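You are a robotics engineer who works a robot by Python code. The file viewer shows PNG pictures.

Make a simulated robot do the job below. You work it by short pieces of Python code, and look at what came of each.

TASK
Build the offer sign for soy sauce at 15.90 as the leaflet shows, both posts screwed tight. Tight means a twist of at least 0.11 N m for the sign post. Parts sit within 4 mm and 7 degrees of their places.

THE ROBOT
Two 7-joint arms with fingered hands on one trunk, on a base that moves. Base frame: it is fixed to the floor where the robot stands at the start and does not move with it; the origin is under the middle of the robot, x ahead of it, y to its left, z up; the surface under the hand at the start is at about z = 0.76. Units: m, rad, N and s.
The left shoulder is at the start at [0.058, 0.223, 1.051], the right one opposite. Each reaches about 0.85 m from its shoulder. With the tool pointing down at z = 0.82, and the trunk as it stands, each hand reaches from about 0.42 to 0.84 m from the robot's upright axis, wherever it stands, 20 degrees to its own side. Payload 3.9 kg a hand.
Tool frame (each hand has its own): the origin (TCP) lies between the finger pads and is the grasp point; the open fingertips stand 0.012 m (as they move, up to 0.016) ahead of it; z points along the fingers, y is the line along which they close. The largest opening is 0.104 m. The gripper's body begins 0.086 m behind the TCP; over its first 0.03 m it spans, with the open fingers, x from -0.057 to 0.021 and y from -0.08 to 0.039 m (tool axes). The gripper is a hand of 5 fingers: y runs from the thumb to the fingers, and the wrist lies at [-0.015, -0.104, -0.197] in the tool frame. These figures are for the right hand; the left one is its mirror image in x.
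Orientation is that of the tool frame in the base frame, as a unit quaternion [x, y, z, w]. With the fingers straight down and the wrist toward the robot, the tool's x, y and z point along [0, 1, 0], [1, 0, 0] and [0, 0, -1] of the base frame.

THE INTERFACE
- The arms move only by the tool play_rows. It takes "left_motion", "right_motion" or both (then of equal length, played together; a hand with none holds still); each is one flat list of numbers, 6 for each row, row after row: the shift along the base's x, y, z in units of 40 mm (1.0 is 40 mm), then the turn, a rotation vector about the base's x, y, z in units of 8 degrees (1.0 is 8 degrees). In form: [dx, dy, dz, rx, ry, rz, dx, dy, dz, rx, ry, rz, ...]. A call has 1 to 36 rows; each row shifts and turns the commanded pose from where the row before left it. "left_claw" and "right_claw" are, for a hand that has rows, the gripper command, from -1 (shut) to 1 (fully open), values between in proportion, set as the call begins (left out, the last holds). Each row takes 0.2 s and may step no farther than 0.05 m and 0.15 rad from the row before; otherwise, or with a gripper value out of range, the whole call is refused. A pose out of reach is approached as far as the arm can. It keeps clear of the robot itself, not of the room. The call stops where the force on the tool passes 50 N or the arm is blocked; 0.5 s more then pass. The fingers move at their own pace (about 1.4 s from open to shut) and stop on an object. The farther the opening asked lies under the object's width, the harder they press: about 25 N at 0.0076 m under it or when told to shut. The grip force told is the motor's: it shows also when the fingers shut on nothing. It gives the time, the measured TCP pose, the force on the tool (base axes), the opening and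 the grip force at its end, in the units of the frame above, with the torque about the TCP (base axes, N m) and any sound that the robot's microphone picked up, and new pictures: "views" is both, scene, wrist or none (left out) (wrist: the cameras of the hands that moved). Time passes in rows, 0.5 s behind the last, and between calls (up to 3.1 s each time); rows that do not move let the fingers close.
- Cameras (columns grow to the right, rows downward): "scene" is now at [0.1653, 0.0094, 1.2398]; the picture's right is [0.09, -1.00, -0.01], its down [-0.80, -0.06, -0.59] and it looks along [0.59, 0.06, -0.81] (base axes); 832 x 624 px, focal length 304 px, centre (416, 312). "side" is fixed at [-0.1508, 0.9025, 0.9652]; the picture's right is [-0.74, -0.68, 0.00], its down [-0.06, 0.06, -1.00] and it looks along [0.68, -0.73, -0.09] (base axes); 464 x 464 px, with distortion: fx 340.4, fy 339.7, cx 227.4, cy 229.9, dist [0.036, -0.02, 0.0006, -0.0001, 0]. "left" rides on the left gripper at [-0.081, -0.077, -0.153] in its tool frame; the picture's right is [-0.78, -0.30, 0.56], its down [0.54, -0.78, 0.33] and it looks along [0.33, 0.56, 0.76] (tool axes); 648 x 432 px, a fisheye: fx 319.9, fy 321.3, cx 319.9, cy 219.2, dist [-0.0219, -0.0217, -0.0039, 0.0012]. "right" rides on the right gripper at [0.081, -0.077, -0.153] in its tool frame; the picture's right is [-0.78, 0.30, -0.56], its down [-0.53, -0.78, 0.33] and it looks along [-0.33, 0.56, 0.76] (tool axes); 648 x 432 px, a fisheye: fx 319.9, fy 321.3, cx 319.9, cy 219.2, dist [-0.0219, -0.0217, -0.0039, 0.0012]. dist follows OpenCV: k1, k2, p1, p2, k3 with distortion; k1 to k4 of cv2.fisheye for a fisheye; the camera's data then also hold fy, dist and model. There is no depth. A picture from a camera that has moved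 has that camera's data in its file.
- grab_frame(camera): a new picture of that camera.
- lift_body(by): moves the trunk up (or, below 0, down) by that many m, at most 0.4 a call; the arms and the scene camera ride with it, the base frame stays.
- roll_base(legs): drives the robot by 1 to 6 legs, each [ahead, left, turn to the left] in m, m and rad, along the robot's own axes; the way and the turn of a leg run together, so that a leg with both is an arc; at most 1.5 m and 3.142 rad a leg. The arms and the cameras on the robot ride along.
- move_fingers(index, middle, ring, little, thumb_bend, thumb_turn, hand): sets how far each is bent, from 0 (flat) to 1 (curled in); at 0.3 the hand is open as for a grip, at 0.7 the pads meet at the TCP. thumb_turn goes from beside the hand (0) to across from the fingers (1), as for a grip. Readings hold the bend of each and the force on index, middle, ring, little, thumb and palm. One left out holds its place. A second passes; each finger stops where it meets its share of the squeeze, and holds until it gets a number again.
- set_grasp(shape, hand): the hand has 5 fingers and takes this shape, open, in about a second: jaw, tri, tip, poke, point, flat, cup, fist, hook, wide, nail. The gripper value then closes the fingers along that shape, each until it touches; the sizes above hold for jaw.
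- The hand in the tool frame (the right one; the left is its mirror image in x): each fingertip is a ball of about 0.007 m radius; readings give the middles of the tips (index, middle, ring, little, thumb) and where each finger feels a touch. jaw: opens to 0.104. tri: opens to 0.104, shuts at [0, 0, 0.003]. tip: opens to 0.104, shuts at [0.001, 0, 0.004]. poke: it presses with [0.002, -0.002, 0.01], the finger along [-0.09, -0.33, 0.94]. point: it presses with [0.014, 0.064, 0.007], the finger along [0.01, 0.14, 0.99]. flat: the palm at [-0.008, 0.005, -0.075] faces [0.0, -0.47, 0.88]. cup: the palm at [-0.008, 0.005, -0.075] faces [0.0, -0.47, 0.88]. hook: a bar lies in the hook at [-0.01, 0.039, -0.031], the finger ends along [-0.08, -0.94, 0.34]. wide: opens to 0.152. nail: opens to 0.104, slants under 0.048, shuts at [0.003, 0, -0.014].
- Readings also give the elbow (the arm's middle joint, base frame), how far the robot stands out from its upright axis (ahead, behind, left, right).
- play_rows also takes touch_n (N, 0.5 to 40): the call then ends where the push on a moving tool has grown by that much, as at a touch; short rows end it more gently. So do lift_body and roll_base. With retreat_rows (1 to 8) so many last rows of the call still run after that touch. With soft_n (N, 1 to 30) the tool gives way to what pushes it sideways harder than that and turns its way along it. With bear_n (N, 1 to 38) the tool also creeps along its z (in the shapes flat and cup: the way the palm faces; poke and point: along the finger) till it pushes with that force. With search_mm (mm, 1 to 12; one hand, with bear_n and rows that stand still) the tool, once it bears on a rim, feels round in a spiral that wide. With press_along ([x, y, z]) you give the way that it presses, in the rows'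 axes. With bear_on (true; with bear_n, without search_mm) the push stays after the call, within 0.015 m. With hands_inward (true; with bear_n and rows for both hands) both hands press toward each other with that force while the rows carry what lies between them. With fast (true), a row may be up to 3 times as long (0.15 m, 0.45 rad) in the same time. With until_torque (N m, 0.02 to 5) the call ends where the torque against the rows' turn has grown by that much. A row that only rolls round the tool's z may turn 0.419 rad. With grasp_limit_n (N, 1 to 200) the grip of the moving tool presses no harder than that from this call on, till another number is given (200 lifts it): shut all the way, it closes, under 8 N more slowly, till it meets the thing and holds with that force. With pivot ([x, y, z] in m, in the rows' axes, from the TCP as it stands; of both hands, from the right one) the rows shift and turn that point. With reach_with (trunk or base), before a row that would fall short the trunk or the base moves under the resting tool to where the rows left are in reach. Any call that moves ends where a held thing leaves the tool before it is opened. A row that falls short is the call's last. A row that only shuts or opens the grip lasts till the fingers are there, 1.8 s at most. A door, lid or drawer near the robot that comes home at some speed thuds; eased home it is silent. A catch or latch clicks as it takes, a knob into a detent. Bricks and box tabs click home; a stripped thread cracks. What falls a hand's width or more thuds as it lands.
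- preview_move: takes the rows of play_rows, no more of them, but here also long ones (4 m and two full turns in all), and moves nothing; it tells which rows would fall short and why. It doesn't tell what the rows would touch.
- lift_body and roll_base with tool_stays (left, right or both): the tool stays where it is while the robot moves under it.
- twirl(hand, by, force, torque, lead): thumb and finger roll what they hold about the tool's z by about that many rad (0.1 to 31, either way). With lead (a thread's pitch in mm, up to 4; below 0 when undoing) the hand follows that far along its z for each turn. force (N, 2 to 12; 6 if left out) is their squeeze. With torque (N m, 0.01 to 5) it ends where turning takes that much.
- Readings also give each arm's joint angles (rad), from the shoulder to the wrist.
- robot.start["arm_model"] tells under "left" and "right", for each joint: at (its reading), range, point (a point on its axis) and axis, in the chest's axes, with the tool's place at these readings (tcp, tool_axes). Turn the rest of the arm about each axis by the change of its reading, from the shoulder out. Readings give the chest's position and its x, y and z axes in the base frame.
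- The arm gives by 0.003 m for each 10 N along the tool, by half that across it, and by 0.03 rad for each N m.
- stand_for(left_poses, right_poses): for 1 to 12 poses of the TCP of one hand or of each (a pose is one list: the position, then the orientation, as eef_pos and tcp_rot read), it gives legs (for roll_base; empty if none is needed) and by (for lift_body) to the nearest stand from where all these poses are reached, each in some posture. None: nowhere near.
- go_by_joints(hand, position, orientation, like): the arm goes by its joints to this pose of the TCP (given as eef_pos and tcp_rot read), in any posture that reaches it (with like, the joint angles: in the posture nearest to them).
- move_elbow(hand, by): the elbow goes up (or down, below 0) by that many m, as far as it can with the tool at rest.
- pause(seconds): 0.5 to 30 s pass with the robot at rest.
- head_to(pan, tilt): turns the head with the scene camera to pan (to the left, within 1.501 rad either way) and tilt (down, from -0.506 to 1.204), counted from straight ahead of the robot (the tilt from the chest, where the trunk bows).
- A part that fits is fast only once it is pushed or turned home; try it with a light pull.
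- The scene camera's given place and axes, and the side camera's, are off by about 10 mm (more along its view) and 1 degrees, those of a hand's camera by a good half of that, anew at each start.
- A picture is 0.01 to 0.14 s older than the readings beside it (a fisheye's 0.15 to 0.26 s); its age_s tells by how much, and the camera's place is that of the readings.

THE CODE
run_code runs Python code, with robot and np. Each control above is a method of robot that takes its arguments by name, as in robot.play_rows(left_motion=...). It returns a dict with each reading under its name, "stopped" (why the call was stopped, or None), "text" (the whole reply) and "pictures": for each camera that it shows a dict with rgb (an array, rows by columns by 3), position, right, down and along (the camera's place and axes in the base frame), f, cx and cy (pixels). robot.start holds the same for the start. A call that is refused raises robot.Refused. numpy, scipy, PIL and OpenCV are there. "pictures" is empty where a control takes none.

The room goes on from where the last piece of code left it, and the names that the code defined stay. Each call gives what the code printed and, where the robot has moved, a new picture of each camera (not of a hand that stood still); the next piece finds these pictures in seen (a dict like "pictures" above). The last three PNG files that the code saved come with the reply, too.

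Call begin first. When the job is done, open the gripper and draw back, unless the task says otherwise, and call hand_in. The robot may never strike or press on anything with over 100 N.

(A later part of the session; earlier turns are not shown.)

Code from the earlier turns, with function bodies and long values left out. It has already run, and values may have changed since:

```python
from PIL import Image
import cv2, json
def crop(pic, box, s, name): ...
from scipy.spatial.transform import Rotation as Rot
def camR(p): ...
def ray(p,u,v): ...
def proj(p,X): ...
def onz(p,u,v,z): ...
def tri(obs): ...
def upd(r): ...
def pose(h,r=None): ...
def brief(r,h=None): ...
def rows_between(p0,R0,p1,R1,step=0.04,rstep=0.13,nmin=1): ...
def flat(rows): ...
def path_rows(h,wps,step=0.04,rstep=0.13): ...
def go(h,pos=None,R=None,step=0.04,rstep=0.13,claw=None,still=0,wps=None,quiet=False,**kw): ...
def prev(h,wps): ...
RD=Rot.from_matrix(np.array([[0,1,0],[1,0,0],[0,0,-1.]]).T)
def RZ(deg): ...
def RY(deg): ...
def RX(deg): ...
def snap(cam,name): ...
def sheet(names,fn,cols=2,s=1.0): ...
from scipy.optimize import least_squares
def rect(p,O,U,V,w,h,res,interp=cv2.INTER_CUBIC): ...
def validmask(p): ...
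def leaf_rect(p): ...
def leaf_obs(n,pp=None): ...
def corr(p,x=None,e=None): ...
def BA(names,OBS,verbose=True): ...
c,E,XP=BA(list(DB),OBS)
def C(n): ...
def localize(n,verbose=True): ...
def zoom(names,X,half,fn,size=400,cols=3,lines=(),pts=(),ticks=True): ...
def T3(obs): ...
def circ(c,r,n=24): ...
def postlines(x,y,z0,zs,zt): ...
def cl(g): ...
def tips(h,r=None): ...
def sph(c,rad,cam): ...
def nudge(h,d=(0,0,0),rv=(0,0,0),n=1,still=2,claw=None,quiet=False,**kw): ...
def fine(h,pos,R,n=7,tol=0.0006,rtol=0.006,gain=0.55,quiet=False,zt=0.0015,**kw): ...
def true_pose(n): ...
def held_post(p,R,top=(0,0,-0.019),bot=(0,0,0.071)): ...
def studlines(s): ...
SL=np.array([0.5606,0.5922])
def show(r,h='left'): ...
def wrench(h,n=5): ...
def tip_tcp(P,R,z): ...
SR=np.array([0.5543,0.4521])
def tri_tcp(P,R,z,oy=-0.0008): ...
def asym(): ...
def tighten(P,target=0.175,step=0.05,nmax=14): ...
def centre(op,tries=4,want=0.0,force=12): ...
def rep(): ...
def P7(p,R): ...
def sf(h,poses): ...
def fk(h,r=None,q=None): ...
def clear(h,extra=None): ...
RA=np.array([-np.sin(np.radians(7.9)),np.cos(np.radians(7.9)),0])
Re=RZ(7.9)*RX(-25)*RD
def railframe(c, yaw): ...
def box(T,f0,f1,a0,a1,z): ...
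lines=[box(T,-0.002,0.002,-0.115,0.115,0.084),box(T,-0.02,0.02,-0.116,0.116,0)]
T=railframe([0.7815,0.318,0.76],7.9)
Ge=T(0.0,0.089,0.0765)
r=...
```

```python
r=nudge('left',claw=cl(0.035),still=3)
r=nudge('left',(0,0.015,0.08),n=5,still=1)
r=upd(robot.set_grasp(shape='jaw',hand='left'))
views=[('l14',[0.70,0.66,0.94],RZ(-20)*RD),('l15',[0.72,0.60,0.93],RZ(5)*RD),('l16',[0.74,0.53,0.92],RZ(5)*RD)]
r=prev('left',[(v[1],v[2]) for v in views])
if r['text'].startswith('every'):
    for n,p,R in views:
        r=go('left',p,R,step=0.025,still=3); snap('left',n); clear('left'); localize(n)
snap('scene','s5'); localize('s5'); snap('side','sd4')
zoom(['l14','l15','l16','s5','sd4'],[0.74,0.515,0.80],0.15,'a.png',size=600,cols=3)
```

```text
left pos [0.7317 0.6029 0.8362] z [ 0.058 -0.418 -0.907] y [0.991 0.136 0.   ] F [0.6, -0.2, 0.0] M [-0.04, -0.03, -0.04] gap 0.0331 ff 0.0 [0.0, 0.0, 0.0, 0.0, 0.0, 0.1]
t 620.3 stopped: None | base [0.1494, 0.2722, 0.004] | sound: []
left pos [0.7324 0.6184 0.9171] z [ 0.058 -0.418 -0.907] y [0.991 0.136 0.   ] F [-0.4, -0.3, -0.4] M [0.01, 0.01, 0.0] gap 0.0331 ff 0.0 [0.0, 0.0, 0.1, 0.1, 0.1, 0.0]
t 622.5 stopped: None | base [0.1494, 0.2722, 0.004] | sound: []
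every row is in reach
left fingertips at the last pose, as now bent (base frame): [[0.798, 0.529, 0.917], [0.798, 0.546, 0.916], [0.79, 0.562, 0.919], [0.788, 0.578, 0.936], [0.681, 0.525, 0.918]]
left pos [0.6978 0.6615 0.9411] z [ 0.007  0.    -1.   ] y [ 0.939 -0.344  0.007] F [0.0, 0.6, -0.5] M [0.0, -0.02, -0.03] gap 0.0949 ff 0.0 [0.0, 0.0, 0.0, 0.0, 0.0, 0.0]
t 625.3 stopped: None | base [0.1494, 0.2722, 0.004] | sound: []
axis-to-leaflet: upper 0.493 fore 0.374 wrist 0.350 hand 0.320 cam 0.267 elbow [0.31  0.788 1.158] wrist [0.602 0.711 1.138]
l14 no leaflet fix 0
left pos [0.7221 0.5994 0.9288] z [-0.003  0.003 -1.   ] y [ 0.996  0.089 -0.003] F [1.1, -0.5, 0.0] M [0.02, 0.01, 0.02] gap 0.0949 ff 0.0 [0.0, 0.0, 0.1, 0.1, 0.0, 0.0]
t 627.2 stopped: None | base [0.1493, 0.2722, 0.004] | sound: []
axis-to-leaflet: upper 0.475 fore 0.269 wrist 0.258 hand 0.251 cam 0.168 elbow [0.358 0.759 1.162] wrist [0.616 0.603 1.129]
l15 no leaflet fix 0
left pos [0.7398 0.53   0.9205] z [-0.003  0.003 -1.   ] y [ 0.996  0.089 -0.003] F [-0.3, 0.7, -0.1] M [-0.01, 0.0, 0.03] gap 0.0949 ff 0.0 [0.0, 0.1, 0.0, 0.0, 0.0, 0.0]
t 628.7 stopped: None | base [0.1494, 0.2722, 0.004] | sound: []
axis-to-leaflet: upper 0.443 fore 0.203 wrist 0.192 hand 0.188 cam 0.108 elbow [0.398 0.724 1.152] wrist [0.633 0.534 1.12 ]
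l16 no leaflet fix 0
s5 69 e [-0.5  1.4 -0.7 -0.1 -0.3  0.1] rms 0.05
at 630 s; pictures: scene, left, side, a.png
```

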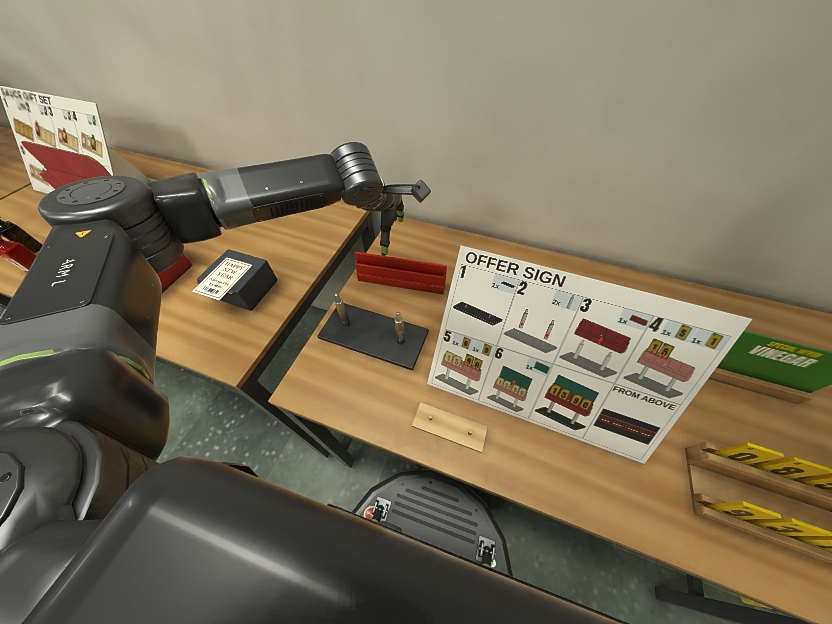

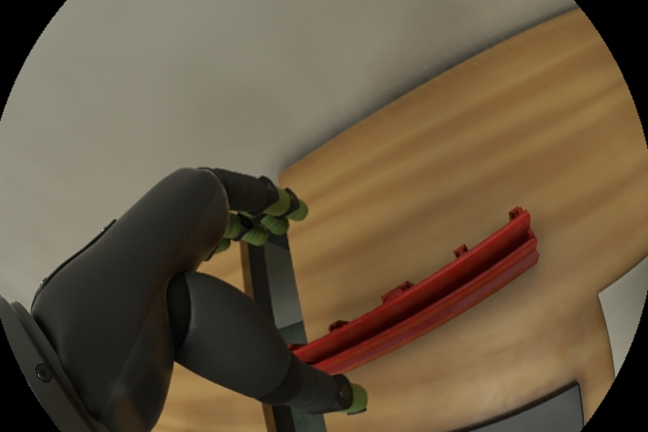

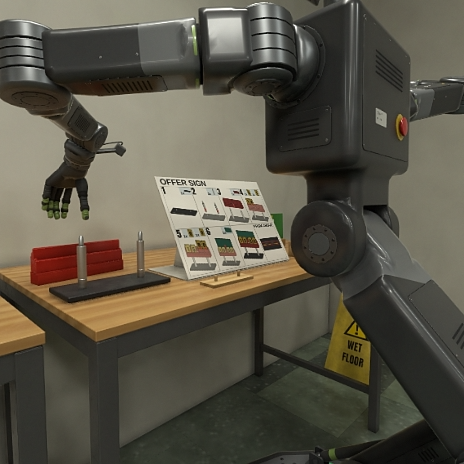

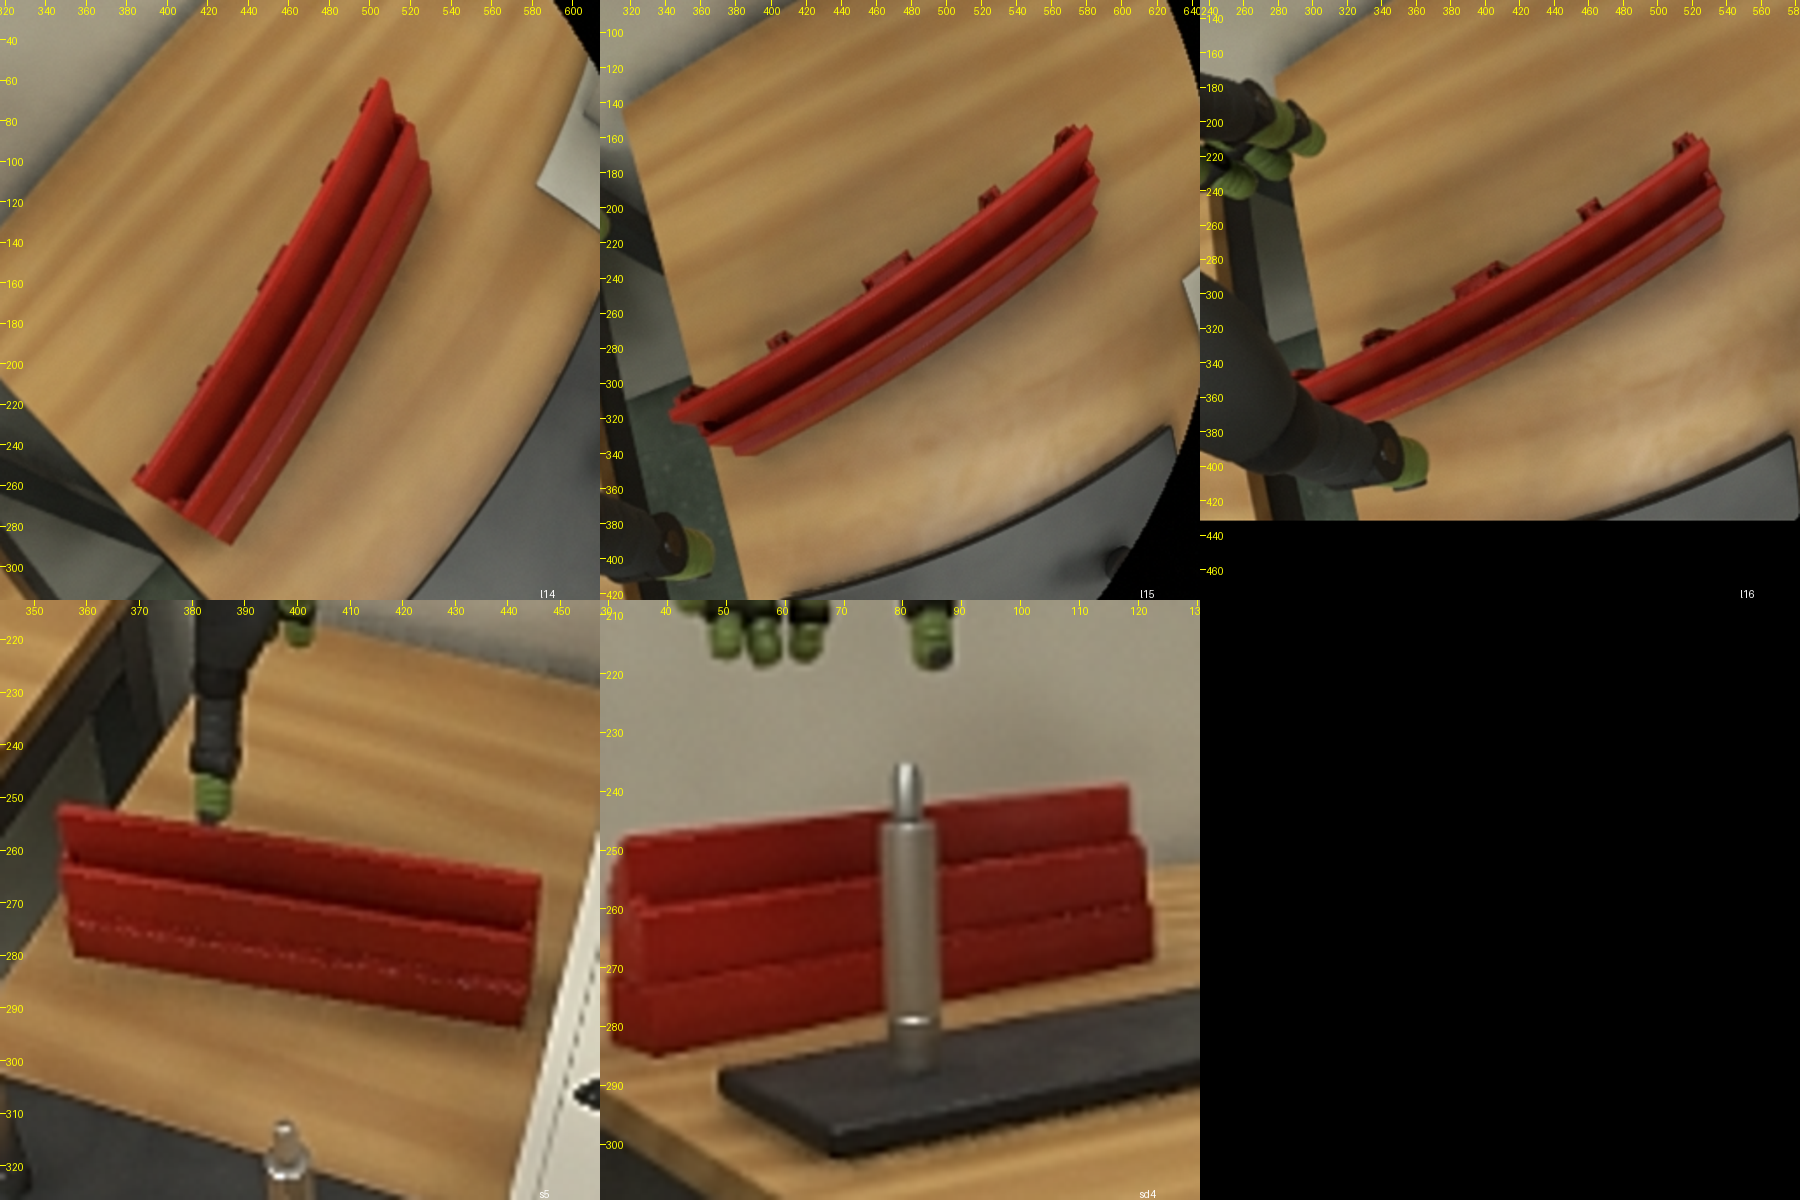

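```python
from scipy import ndimage as ndi
def redscore(rgb):
    a=np.asarray(rgb).astype(np.float32)+3
    return (a[...,0]-1.0*a[...,1])/(a[...,0]+a[...,1])
def sdf_of(score,thr,up=4):
    s=cv2.resize(score,None,fx=up,fy=up,interpolation=cv2.INTER_CUBIC); m=s>thr
    d=np.where(m,-(ndi.distance_transform_edt(m)-0.5),ndi.distance_transform_edt(~m)-0.5)/up
    return cv2.GaussianBlur(d.astype(np.float32),(0,0),1.5)
def redsdf(p):
    a=np.asarray(p['rgb']).astype(np.float32)
    return sdf_of(0.58*a[...,0]-a[...,1],8)
def sample(sdf,uv,up=4): return ndi.map_coordinates(sdf,[(uv[:,1]+0.5)*up-0.5,(uv[:,0]+0.5)*up-0.5],order=1,mode='nearest')
EDG=[(i,j) for i in range(8) for j in range(i+1,8) if bin(i^j).count('1')==1]
def bcorn(b): return np.array([[b[i&1],b[2+((i>>1)&1)],b[4+((i>>2)&1)]] for i in range(8)])
def edgepts(boxes,ns=None):
    out=[];nn=[];k=0
    for b in boxes:
        c=bcorn(b)
        for i,j in EDG:
            n=ns[k] if ns else max(2,int(np.linalg.norm(c[i]-c[j])/0.004)); nn.append(n); k+=1
            t=(np.arange(n)+0.5)/n; out.append(c[i]+np.outer(t,c[j]-c[i]))
    return np.vstack(out),nn
def hit(o,d,boxes,tmin=-1e9,tmax=None):
    h=np.zeros(len(d),bool)
    for b in boxes:
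        lo=np.array(b[0::2])+2e-5;hi=np.array(b[1::2])-2e-5
        t1=(lo-o)/d;t2=(hi-o)/d; a=np.minimum(t1,t2).max(1); c=np.maximum(t1,t2).min(1)
        h|=(a<c)&(True if tmax is None else a<tmax)
    return h
def silh(pts,boxes,o):
    d=pts-o; L_=np.linalg.norm(d,axis=1,keepdims=True); d=d/L_
    u=np.cross(d,[0.31,0.57,0.76]); u/=np.linalg.norm(u,axis=1,keepdims=True); v=np.cross(d,u)
    free=np.zeros(len(d),int)
    for t in np.arange(8)*np.pi/4+0.2:
        dd=pts+0.0002*(np.cos(t)*u+np.sin(t)*v)-o; free+=~hit(o,dd,boxes)
    return free>=3
RP=dict(L=0.116,W=0.020,hb=0.026,r0=-0.0165,rt=0.004,hr=0.057,c0=-0.002,c1=0.002,H=0.084,d1=0.014,hd=0.072,hl=0.036,ac=0.013,a1=0.056,a2=0.066,a3=0.108)
def railboxes(q):
    L_=q['L']; B=[(-q['W'],q['W'],-L_,L_,0,q['hb']),(q['r0'],q['r0']+q['rt'],-L_,L_,q['hb']-0.001,q['hr']),(q['c0'],q['c1'],-L_,L_,q['hb']-0.001,q['H']),(q['d1']-0.003,q['d1'],-L_,L_,q['hb']-0.001,q['hl'])]
    for a0,a1 in [(-q['ac'],q['ac']),(q['a1'],q['a2']),(-q['a2'],-q['a1']),(q['a3'],L_),(-L_,-q['a3'])]: B.append((q['c1']-0.001,q['d1'],a0,a1,q['hb']-0.001,q['hd']))
    for a0,a1 in [(L_-0.004,L_),(-L_,-L_+0.004)]: B.append((q['r0']+0.001,q['c0']+0.001,a0,a1,q['hb']-0.001,q['hr']))
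    return B
def PR(x): return np.array(x[:3]),Rot.from_euler('ZYX',x[3:6],degrees=True)
def fitmodel(groups,boxfn,q0,free,sdffn,posefree=(0,1,3),iters=4,cut=3,qsig=0.003,verbose=True,camsig=None):
    # groups: [(pose6,[pictures])]
    q=dict(q0); poses=[np.array(g[0],float) for g in groups]; sd=[[sdffn(p) for p in g[1]] for g in groups]
    nf=len(posefree); sc=np.array([1,1,1,100,100,100.])[list(posefree)]
    for it in range(iters):
        B=boxfn(q); pts,ns=edgepts(B); sel=[]
        for g,x,ss in zip(groups,poses,sd):
            c,R=PR(x); s_=[]
            for p,s in zip(g[1],ss):
                m=silh(pts,B,R.inv().apply(p['position']-c)); uv=proj(p,c+R.apply(pts)); H_,W_=p['rgb'].shape[:2]
                m&=(uv[:,0]>3)&(uv[:,0]<W_-4)&(uv[:,1]>3)&(uv[:,1]<H_-4)&(np.abs(sample(s,uv))<(cut*3 if it==0 else cut))
                s_.append(m)
            sel.append(s_)
        def unpack(v):
            qq=dict(q); ps=[x.copy() for x in poses]
            for k,x in enumerate(ps): x[list(posefree)]+=v[k*nf:(k+1)*nf]*sc
            for k,n in enumerate(free): qq[n]=q[n]+v[len(ps)*nf+k]
            return qq,ps
        def f(v):
            qq,ps=unpack(v); pt,_=edgepts(boxfn(qq),ns); out=[]
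            for g,x,ss,s_ in zip(groups,ps,sd,sel):
                c,R=PR(x); X=c+R.apply(pt)
                for p,s,m in zip(g[1],ss,s_):
                    if m.sum()>1: out.append(sample(s,proj(p,X[m])))
            out.append(np.array([(qq[n]-q0[n])/qsig for n in free]))
            return np.concatenate(out)
        def jac(v):
            return np.stack([(f(v+e)-f(v-e))/2e-4 for e in np.eye(len(v))*1e-4],1)
        s=least_squares(f,np.zeros(len(poses)*nf+len(free)),jac=jac,loss='cauchy',f_scale=0.7,x_scale=0.001,max_nfev=15)
        q,poses=unpack(s.x)
    if verbose:
        print('n',len(s.fun),'median |res| px',np.median(np.abs(s.fun)).round(2),'poses',poses)
        if free: print({n:round(float(q[n])*1000,1) for n in free})
    return q,poses
def wire(boxes,x):
    c,R=PR(x); return [c+R.apply(bcorn(b)[[i,j]]) for b in boxes for i,j in EDG]
def vis_wire(boxes,x,p):
    c,R=PR(x); o=R.inv().apply(p['position']-c); out=[]
    for b in boxes:
        cc=bcorn(b)
        for i,j in EDG:
            n=max(3,int(np.linalg.norm(cc[i]-cc[j])/0.002)); P_=np.linspace(cc[i],cc[j],n); v=~hit(o,P_-o,boxes,tmax=1-1e-4)
            for k in range(n-1):
                if v[k] and v[k+1]: out.append(c+R.apply(P_[k:k+2]))
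    return out
def zoomw(names,X,half,fn,objs,size=600,cols=3,extra=()):
    tiles=[]
    for n in names:
        p=C(n); zoom([n],X,half,'/tmp/z.png',size=size,cols=1,lines=sum([vis_wire(b,x,p) for b,x in objs],[])+list(extra)); tiles.append(np.array(Image.open('/tmp/z.png')))
    while len(tiles)%cols: tiles.append(np.zeros_like(tiles[0]))
    Image.fromarray(np.vstack([np.hstack(tiles[i:i+cols]) for i in range(0,len(tiles),cols)])).save(fn)
g1=([0.7815,0.318,0.76,7.9,0,0],[C(n) for n in ['l2','l3','l7','l10','r1','side0','l12','l13']])
g2=([0.7395,0.515,0.76,5.5,0,0],[C(n) for n in ['l14','l15','l16','s5','sd4']])
q,ps=fitmodel([g1,g2],railboxes,RP,[],redsdf)
RQ,ps=fitmodel([(ps[0],g1[1]),(ps[1],g2[1])],railboxes,RP,['L','W','hb','r0','hr','c0','c1','H','d1','hd','ac','a1','a2','a3'],redsdf)
zoomw(['l14','l15','l16','s5','sd4'],[0.74,0.515,0.80],0.14,'a.png',[(railboxes(RQ),ps[1])])
```

```text
n 2297 median |res| px 0.44 poses [array([0.7808, 0.3177, 0.76  , 8.2996, 0.    , 0.    ]), array([0.7367, 0.5156, 0.76  , 5.4069, 0.    , 0.    ])]
n 2238 median |res| px 0.3 poses [array([0.7792, 0.3175, 0.76  , 8.318 , 0.    , 0.    ]), array([0.7347, 0.515 , 0.76  , 5.4811, 0.    , 0.    ])]
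{'L': 116.6, 'W': 18.1, 'hb': 30.3, 'r0': -12.9, 'hr': 58.5, 'c0': -1.6, 'c1': 4.3, 'H': 84.5, 'd1': 14.6, 'hd': 69.5, 'ac': 12.8, 'a1': 55.6, 'a2': 65.6, 'a3': 108.0}
at 630 s; pictures: z.png, a.png
```

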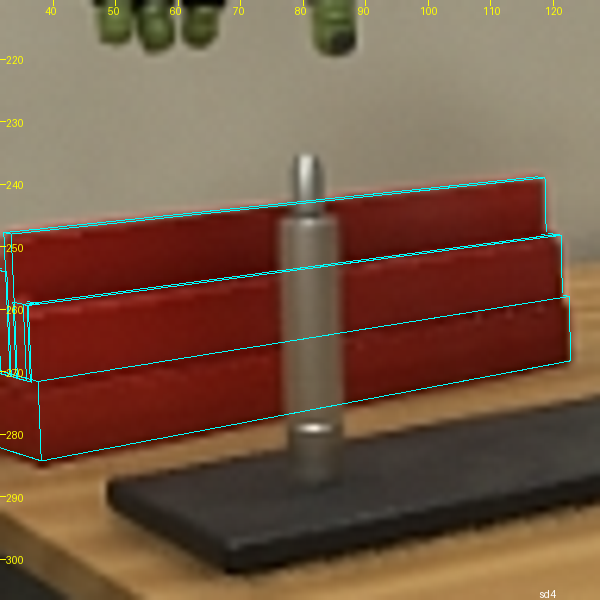

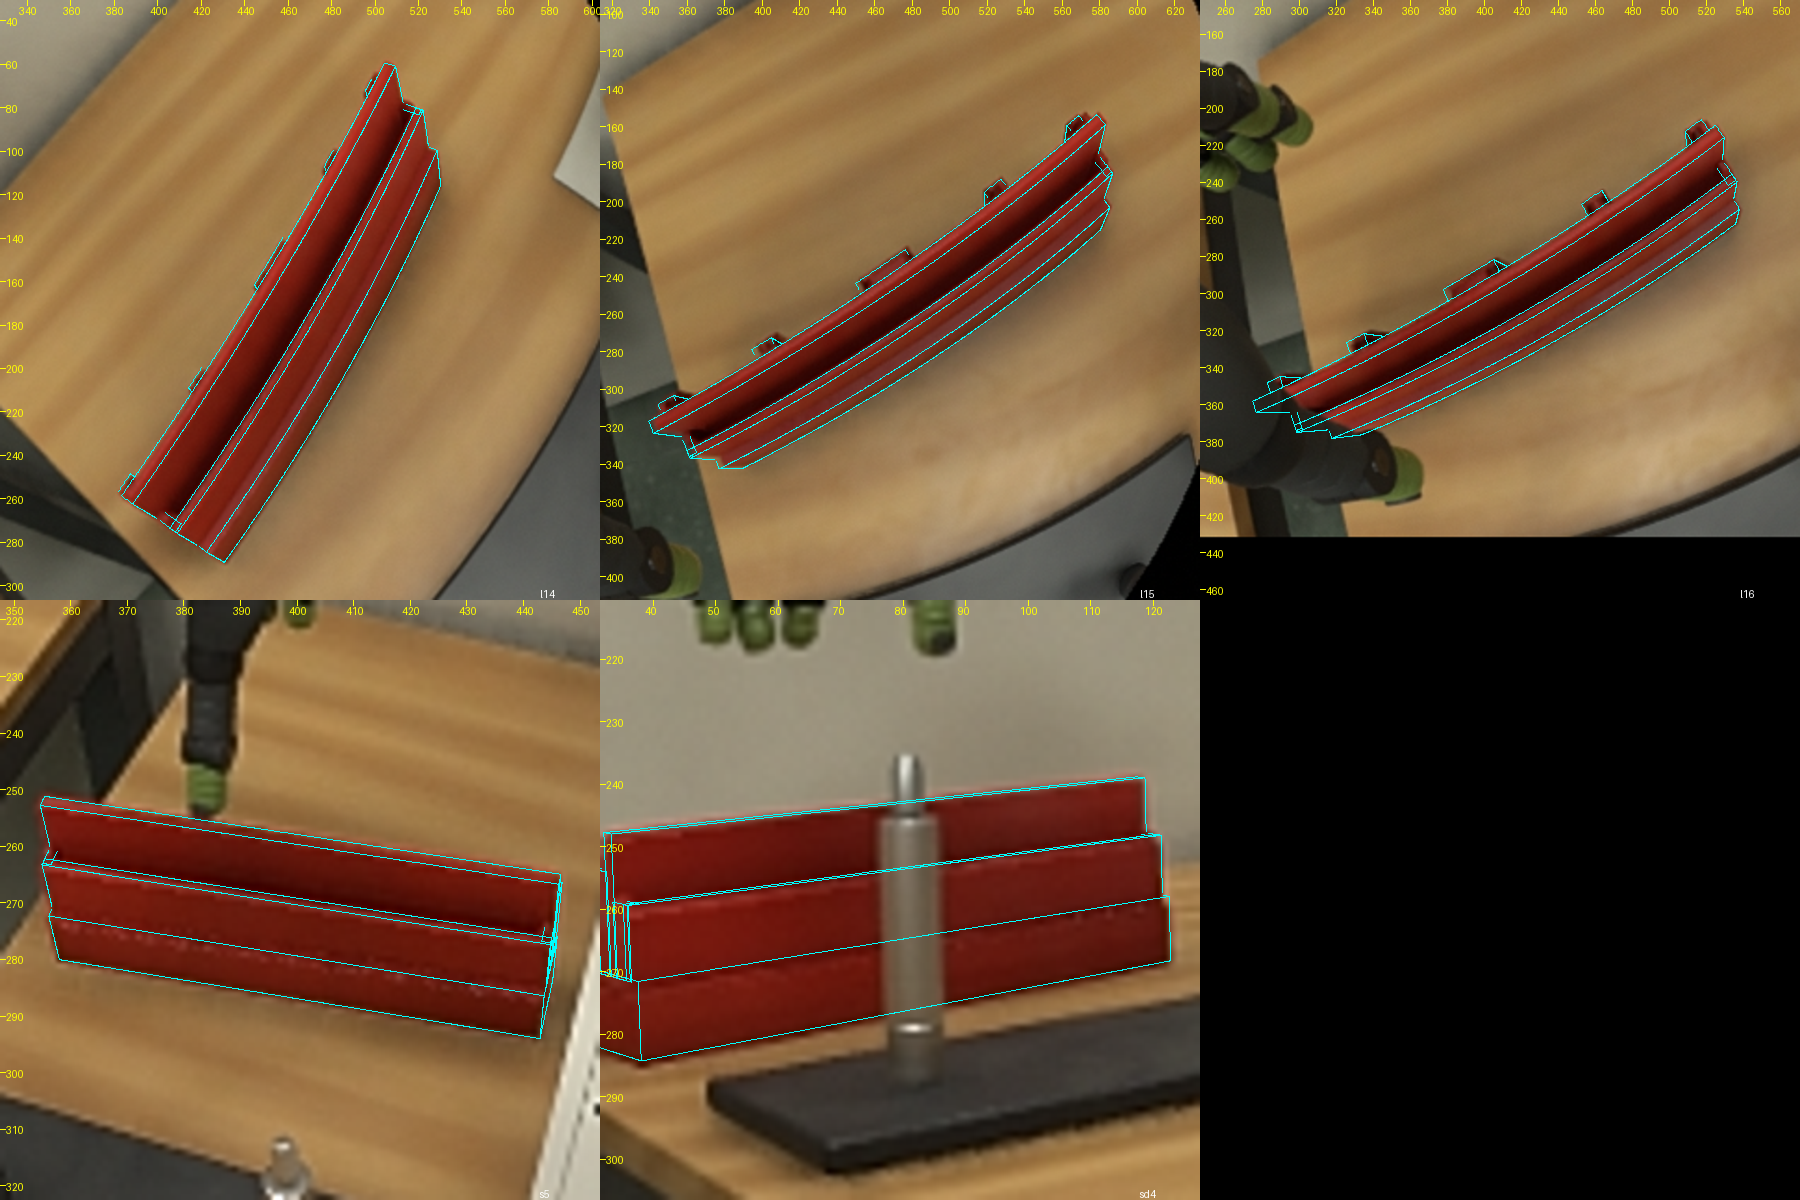

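```python
POSTS=np.array([[*s,z] for s in (SL,SR) for z in np.linspace(0.78,0.883,8)])
Rr=RZ(5.5)*RD; T=railframe([0.7352,0.515,0.76],5.5)
Gr=T(0,-0.004,0.019)
r=go('left',Gr+[0,0,0.095],Rr,step=0.02,claw=cl(0.07),still=3); clear('left',POSTS)
r=go('left',Gr+[0,0,0.03],Rr,step=0.008,touch_n=3,still=1); clear('left',POSTS)
if not r['stopped']:
    r=go('left',Gr,Rr,step=0.005,touch_n=3,still=2); clear('left',POSTS)
snap('left','t'); E.pop('t',None)
```

```text
left pos [0.7343 0.511  0.8741] z [ 0.    -0.006 -1.   ] y [ 0.996  0.089 -0.   ] F [0.0, -0.3, 0.2] M [0.02, -0.02, -0.02] gap 0.0684 ff 0.0 [0.0, 0.0, 0.1, 0.0, 0.0, 0.0]
t 632.9 stopped: None | base [0.1494, 0.2722, 0.004] | sound: []
axis-to-leaflet: upper 0.314 fore 0.167 wrist 0.164 hand 0.165 cam 0.077 elbow [0.404 0.713 1.127] wrist [0.627 0.516 1.072]
left pos [0.7356 0.51   0.8085] z [ 0.007 -0.001 -1.   ] y [0.995 0.097 0.007] F [0.0, -0.2, 0.4] M [0.0, 0.02, -0.01] gap 0.0684 ff 0.2 [0.1, 0.0, 0.0, 0.0, 0.0, 0.1]
t 636.1 stopped: None | base [0.1494, 0.2722, 0.004] | sound: []
axis-to-leaflet: upper 0.286 fore 0.150 wrist 0.148 hand 0.146 cam 0.090 elbow [0.406 0.7   1.099] wrist [0.628 0.514 1.007]
left pos [0.7372 0.5121 0.7796] z [-0.005  0.007 -1.   ] y [ 0.995  0.097 -0.004] F [0.0, -0.5, 0.2] M [0.01, 0.02, 0.01] gap 0.0684 ff 0.2 [0.0, 0.0, 0.0, 0.1, 0.0, 0.1]
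t 638.0 stopped: None | base [0.1494, 0.2722, 0.004] | sound: []
axis-to-leaflet: upper 0.271 fore 0.127 wrist 0.135 hand 0.137 cam 0.103 elbow [0.408 0.691 1.084] wrist [0.631 0.515 0.979]
at 638 s; pictures: scene, left, side
```

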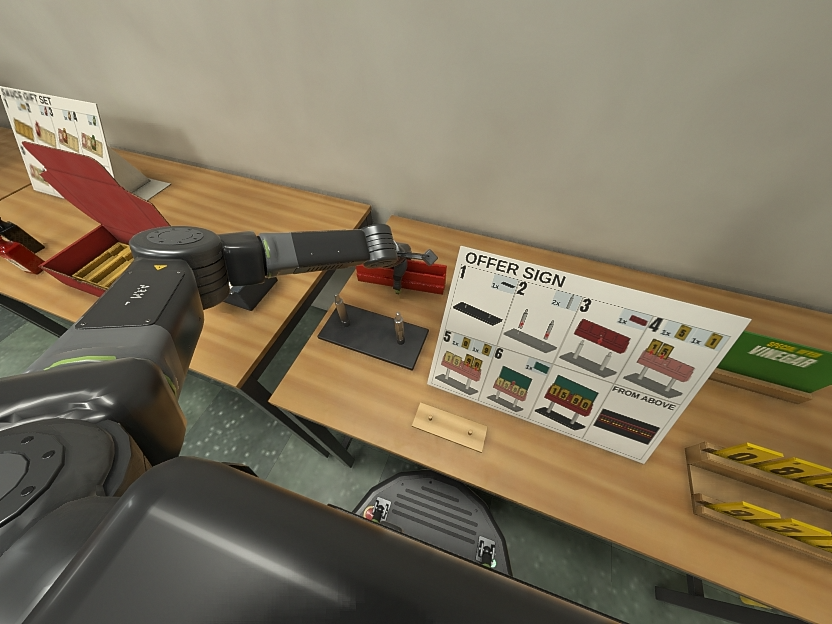

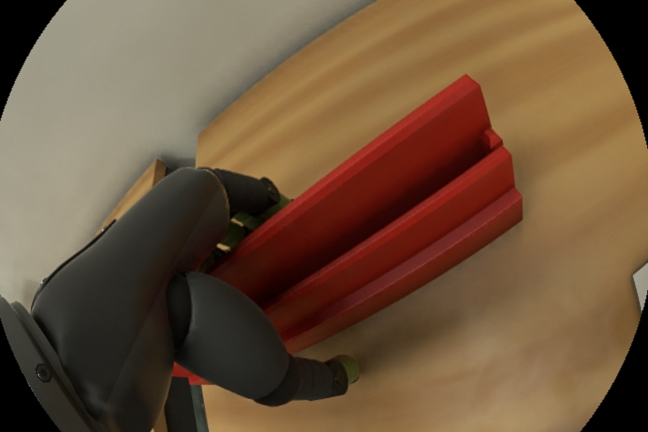

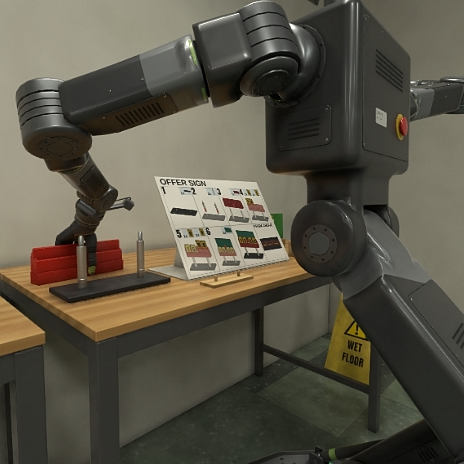

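```python
r=nudge('left',(-0.001,0,-0.0005))
r=nudge('left',claw=-1,still=4,grasp_limit_n=15); print(r['left_fingertips'],r.get('left_touch'),r.get('left_mean force'))
snap('left','t'); snap('side','t2'); snap('scene','t3'); E.pop('t',None); localize('t3')
q,ps_=fitmodel([([0.7347,0.515,0.76,5.5,0,0],[C('t'),C('t2'),C('t3')])],railboxes,RQ,[],redsdf,posefree=(0,1,2,3,4,5))
zoomw(['t'],[0.735,0.47,0.81],0.1,'a.png',[(railboxes(RQ),ps_[0])],size=900,cols=1)
```

```text
left pos [0.735  0.5116 0.7779] z [-0.005  0.007 -1.   ] y [ 0.995  0.097 -0.004] F [-0.1, -0.4, 0.2] M [-0.05, -0.01, 0.03] gap 0.0684 ff 0.0 [0.0, 0.0, 0.0, 0.0, 0.0, 0.1]
t 638.9 stopped: None | base [0.1494, 0.2722, 0.004] | sound: []
left pos [0.7351 0.5115 0.7781] z [-0.005  0.007 -1.   ] y [ 0.995  0.097 -0.004] F [0.1, -0.4, 0.2] M [-0.01, 0.03, -0.04] gap 0.0347 ff 15.5 [6.5, 4.6, 2.3, 0.3, 13.7, 0.0]
t 641.4 stopped: None | base [0.1494, 0.2722, 0.004] | sound: []
[[-0.0065, 0.0244, 0.004], [0.0108, 0.0242, 0.0043], [0.028, 0.023, 0.0013], [0.0425, 0.0226, -0.0117], [-0.0008, -0.0249, 0.0036]] [[-0.0055, 0.0197, 0.004], [0.0113, 0.0186, 0.0041], [0.0267, 0.018, 0.0015], None, [-0.0016, -0.0205, 0.0029]] [0.18, -0.03, 0.12]
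t3 69 e [-0.5  1.3 -0.6 -0.  -0.4  0.2] rms 0.05
n 398 median |res| px 0.34 poses [array([ 0.731 ,  0.5142,  0.7593,  8.6486,  0.5236, -0.1963])]
at 641 s; pictures: scene, left, side, z.png, a.png
```

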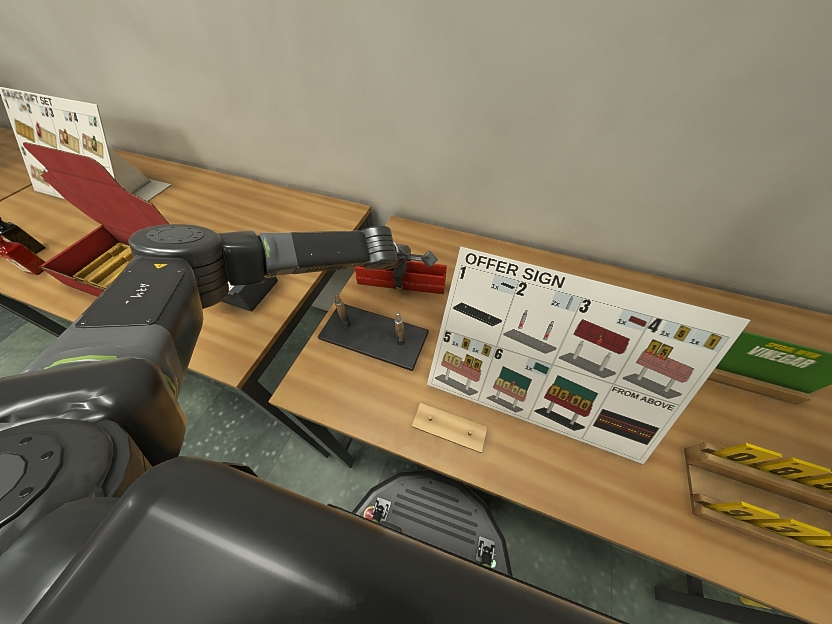

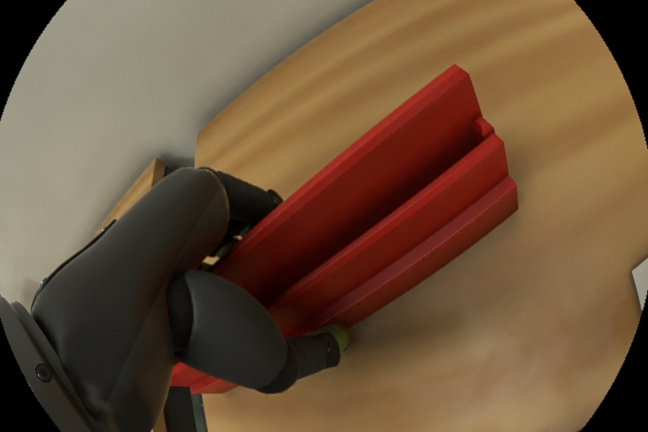

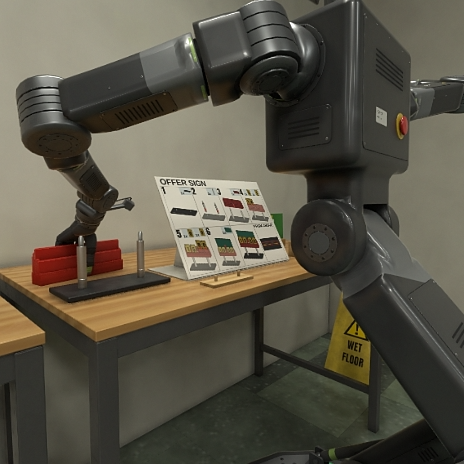

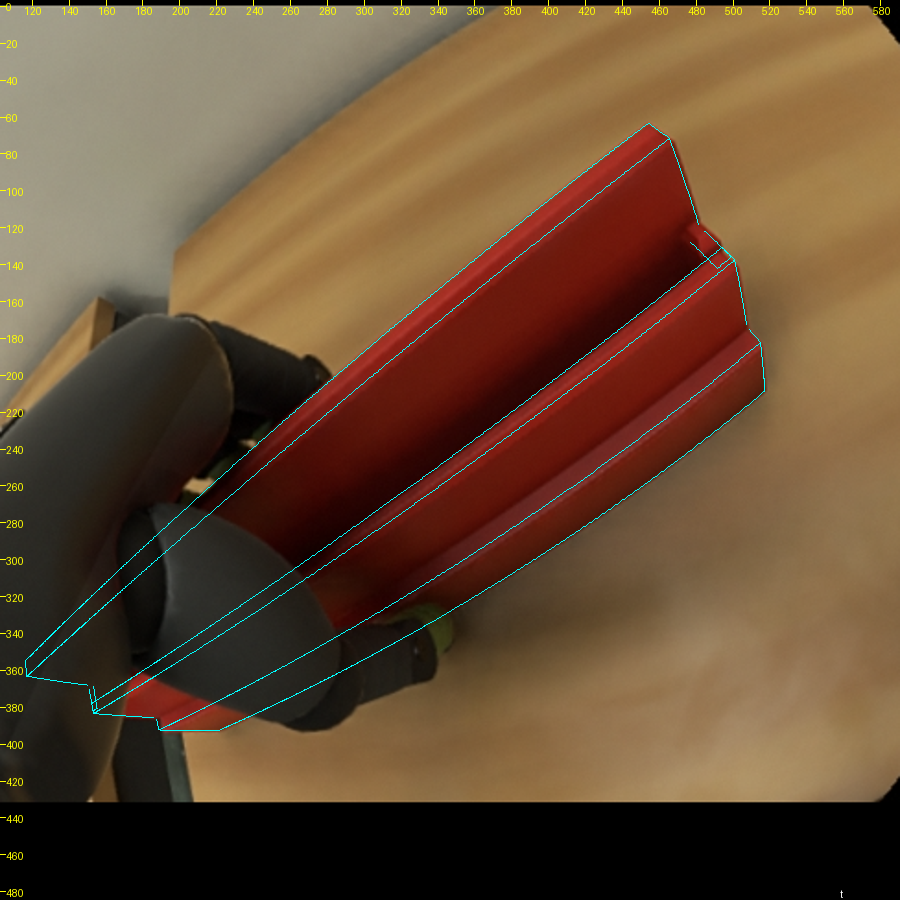

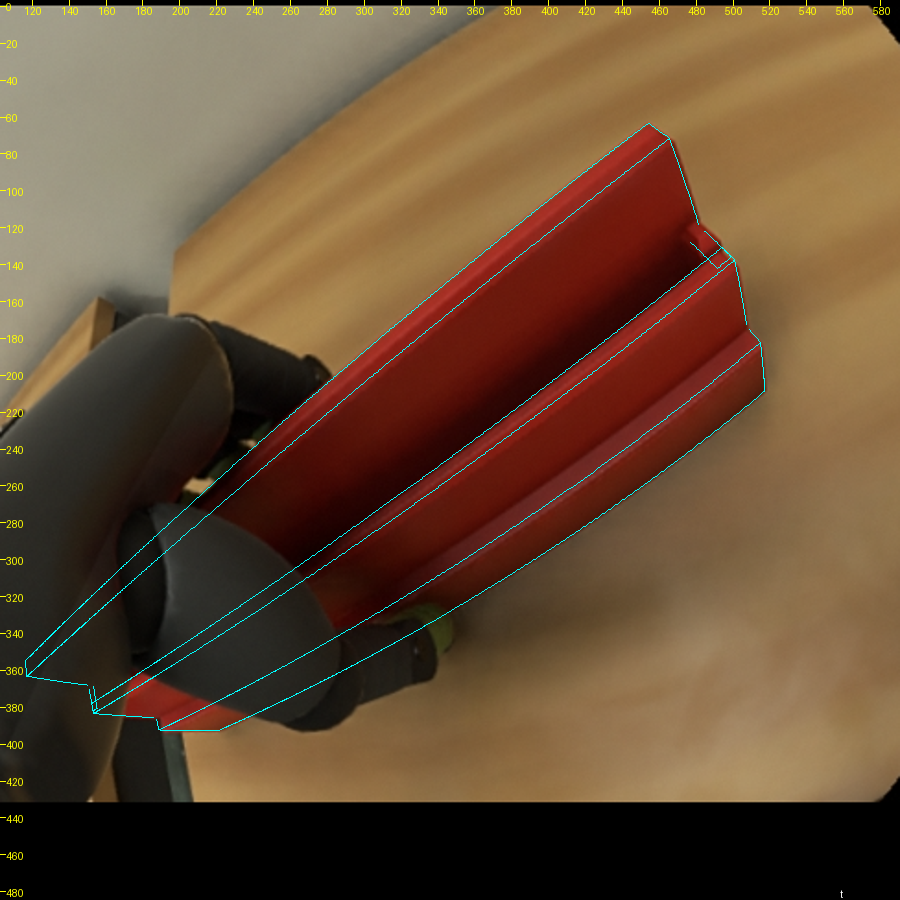

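```python
_zoomw=zoomw
def zoomw(*a,**k):
    _zoomw(*a,**k)
    import os
    if os.path.exists('/tmp/z.png'): os.remove('/tmp/z.png')
r=nudge('left',(0,0,0.02),n=4,still=2); print(r.get('left_mean force'))
r=go('left',wps=[([0.725,0.55,0.87],None),([0.70,0.58,0.96],None)],step=0.015,still=2); clear('left',POSTS)
MID=(SL+SR)/2
for c in ([0.52,0.60,0.96],[0.48,0.56,0.96]):
    prev('left',[(c,Rr)]+[(c,RZ(a)*RD) for a in (-45,-90,-135,-185.5)]+[([*MID,0.93],RZ(-185.5)*RD),([*MID,0.88],RZ(-185.5)*RD)])
```

```text
left pos [0.7353 0.5121 0.7988] z [-0.005  0.007 -1.   ] y [ 0.995  0.097 -0.004] F [0.2, 0.4, -2.4] M [-0.02, -0.03, 0.01] gap 0.0342 ff 14.8 [6.6, 4.5, 2.2, 0.4, 13.6, 0.0]
t 642.7 stopped: None | base [0.1494, 0.2722, 0.004] | sound: []
[-0.02, 0.03, -2.49]
left pos [0.6996 0.5793 0.9588] z [-0.005  0.007 -1.   ] y [ 0.995  0.097 -0.004] F [-0.1, -0.1, -3.2] M [-0.04, 0.0, 0.0] gap 0.0335 ff 15.6 [5.9, 4.4, 2.7, 1.0, 13.9, 0.1]
t 645.8 stopped: None | base [0.1494, 0.2722, 0.004] | sound: []
axis-to-leaflet: upper 0.393 fore 0.265 wrist 0.240 hand 0.159 cam 0.160 elbow [0.353 0.764 1.17 ] wrist [0.595 0.582 1.158]
every row is in reach
left fingertips at the last pose, as now bent (base frame): [[0.534, 0.531, 0.878], [0.533, 0.514, 0.878], [0.532, 0.497, 0.881], [0.532, 0.482, 0.894], [0.583, 0.519, 0.879]]
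left hand would fall short: row 3, 4 (row 3: joint 4 at its end (1 is at the shoulder); short by 0.016 m and 0.0 rad; another posture of the arm reaches the last pose; with reach_with the robot looks for a place from which the rows are in reach)
left fingertips at the last pose, as now bent (base frame): [[0.534, 0.531, 0.878], [0.533, 0.514, 0.878], [0.532, 0.497, 0.881], [0.532, 0.482, 0.894], [0.583, 0.52, 0.879]]
at 646 s; pictures: scene, left, side
```

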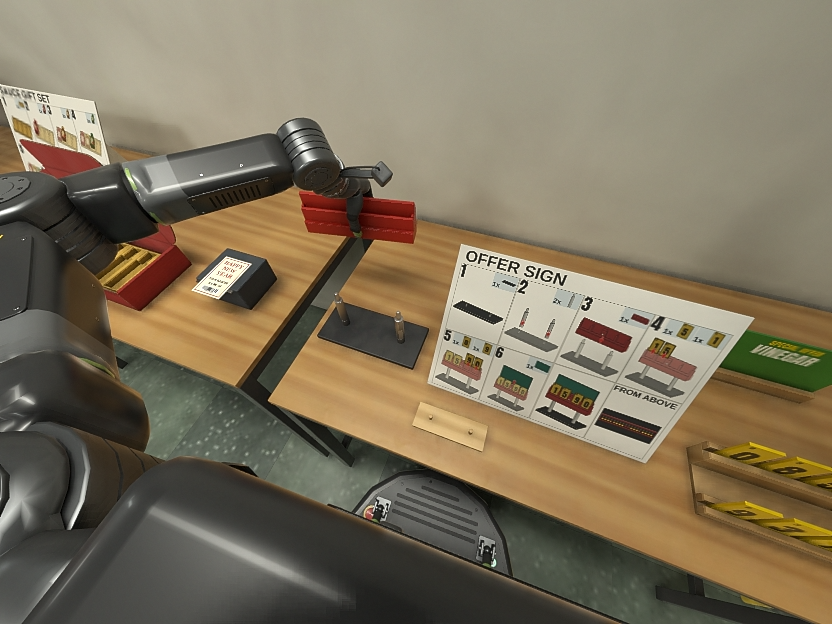

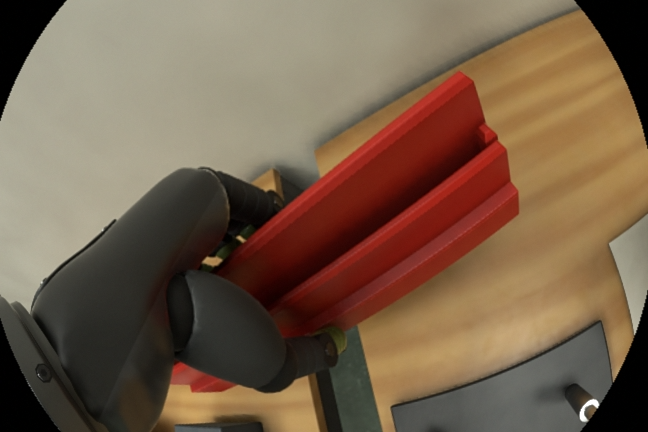

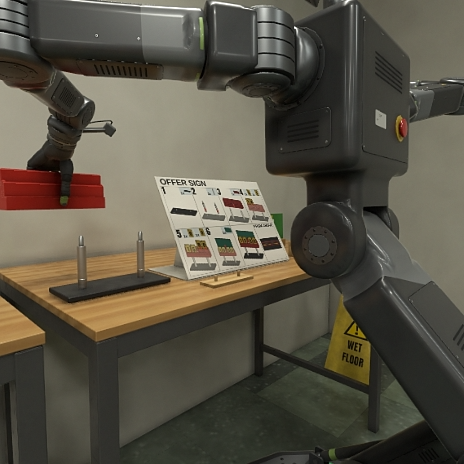

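```python
cpt=[0.52,0.60,0.96]
r=go('left',cpt,Rr,step=0.025,still=1); clear('left',POSTS)
for a in (-45,-90,-135,-185.5):
    r=go('left',cpt,RZ(a)*RD,rstep=0.08,still=1); clear('left',POSTS); print(r['left_joint angles'])
    if r['stopped']: break
```

```text
left pos [0.5192 0.6009 0.9604] z [-0.003 -0.006 -1.   ] y [ 0.995  0.099 -0.003] F [-0.3, 0.8, -1.8] M [-0.02, 0.01, 0.01] gap 0.0336 ff 15.1 [6.4, 4.5, 2.5, 0.7, 14.2, 0.0]
t 648.0 stopped: None | base [0.1493, 0.2722, 0.004] | sound: []
axis-to-leaflet: upper 0.484 fore 0.312 wrist 0.258 hand 0.088 cam 0.254 elbow [0.201 0.82  1.178] wrist [0.414 0.606 1.159]
left pos [0.5205 0.6    0.9614] z [ 0.003 -0.003 -1.   ] y [ 0.709 -0.705  0.004] F [-1.1, -1.3, -3.3] M [-0.02, -0.03, 0.0] gap 0.033 ff 14.9 [7.0, 4.3, 2.1, 0.6, 14.0, 0.0]
t 650.7 stopped: None | base [0.1494, 0.2722, 0.004] | sound: []
axis-to-leaflet: upper 0.489 fore 0.309 wrist 0.255 hand 0.088 cam 0.255 elbow [0.187 0.822 1.179] wrist [0.456 0.683 1.159]
[1.443, 1.564, -1.485, 2.105, 1.719, -0.881, -0.318]
left pos [0.5216 0.5994 0.9602] z [ 0.006  0.004 -1.   ] y [-0.012 -1.    -0.004] F [0.1, 0.2, -2.1] M [-0.01, 0.04, -0.03] gap 0.033 ff 15.0 [7.2, 4.3, 2.1, 0.6, 13.9, 0.0]
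t 653.1 stopped: None | base [0.1494, 0.2722, 0.004] | sound: []
axis-to-leaflet: upper 0.461 fore 0.298 wrist 0.245 hand 0.087 cam 0.245 elbow [0.252 0.81  1.174] wrist [0.535 0.702 1.159]
[1.482, 1.358, -1.508, 1.789, 2.14, -1.281, -1.26]
left pos [0.5201 0.6003 0.9579] z [-0.001  0.003 -1.   ] y [-0.7   -0.714 -0.001] F [-0.6, 0.2, -2.7] M [-0.03, -0.01, 0.02] gap 0.033 ff 15.0 [7.0, 4.2, 2.2, 0.9, 14.3, 0.1]
t 655.5 stopped: None | base [0.1494, 0.2722, 0.004] | sound: []
axis-to-leaflet: upper 0.415 fore 0.287 wrist 0.236 hand 0.086 cam 0.236 elbow [0.324 0.78  1.17 ] wrist [0.603 0.662 1.158]
[1.501, 1.124, -1.517, 1.592, 2.143, -1.726, -1.841]
left pos [0.5209 0.6011 0.9617] z [-0.003  0.003 -1.   ] y [-0.995  0.105  0.003] F [-0.6, -0.5, -3.9] M [-0.02, 0.0, 0.02] gap 0.033 ff 15.3 [6.9, 4.3, 2.9, 0.3, 14.4, 0.0]
t 658.5 stopped: None | base [0.1494, 0.2722, 0.004] | sound: []
axis-to-leaflet: upper 0.406 fore 0.257 wrist 0.236 hand 0.089 cam 0.235 elbow [0.374 0.744 1.211] wrist [0.62  0.573 1.161]
[1.749, 0.925, -1.857, 1.621, 2.005, -1.943, -2.531]
at 659 s; pictures: scene, left, side
```

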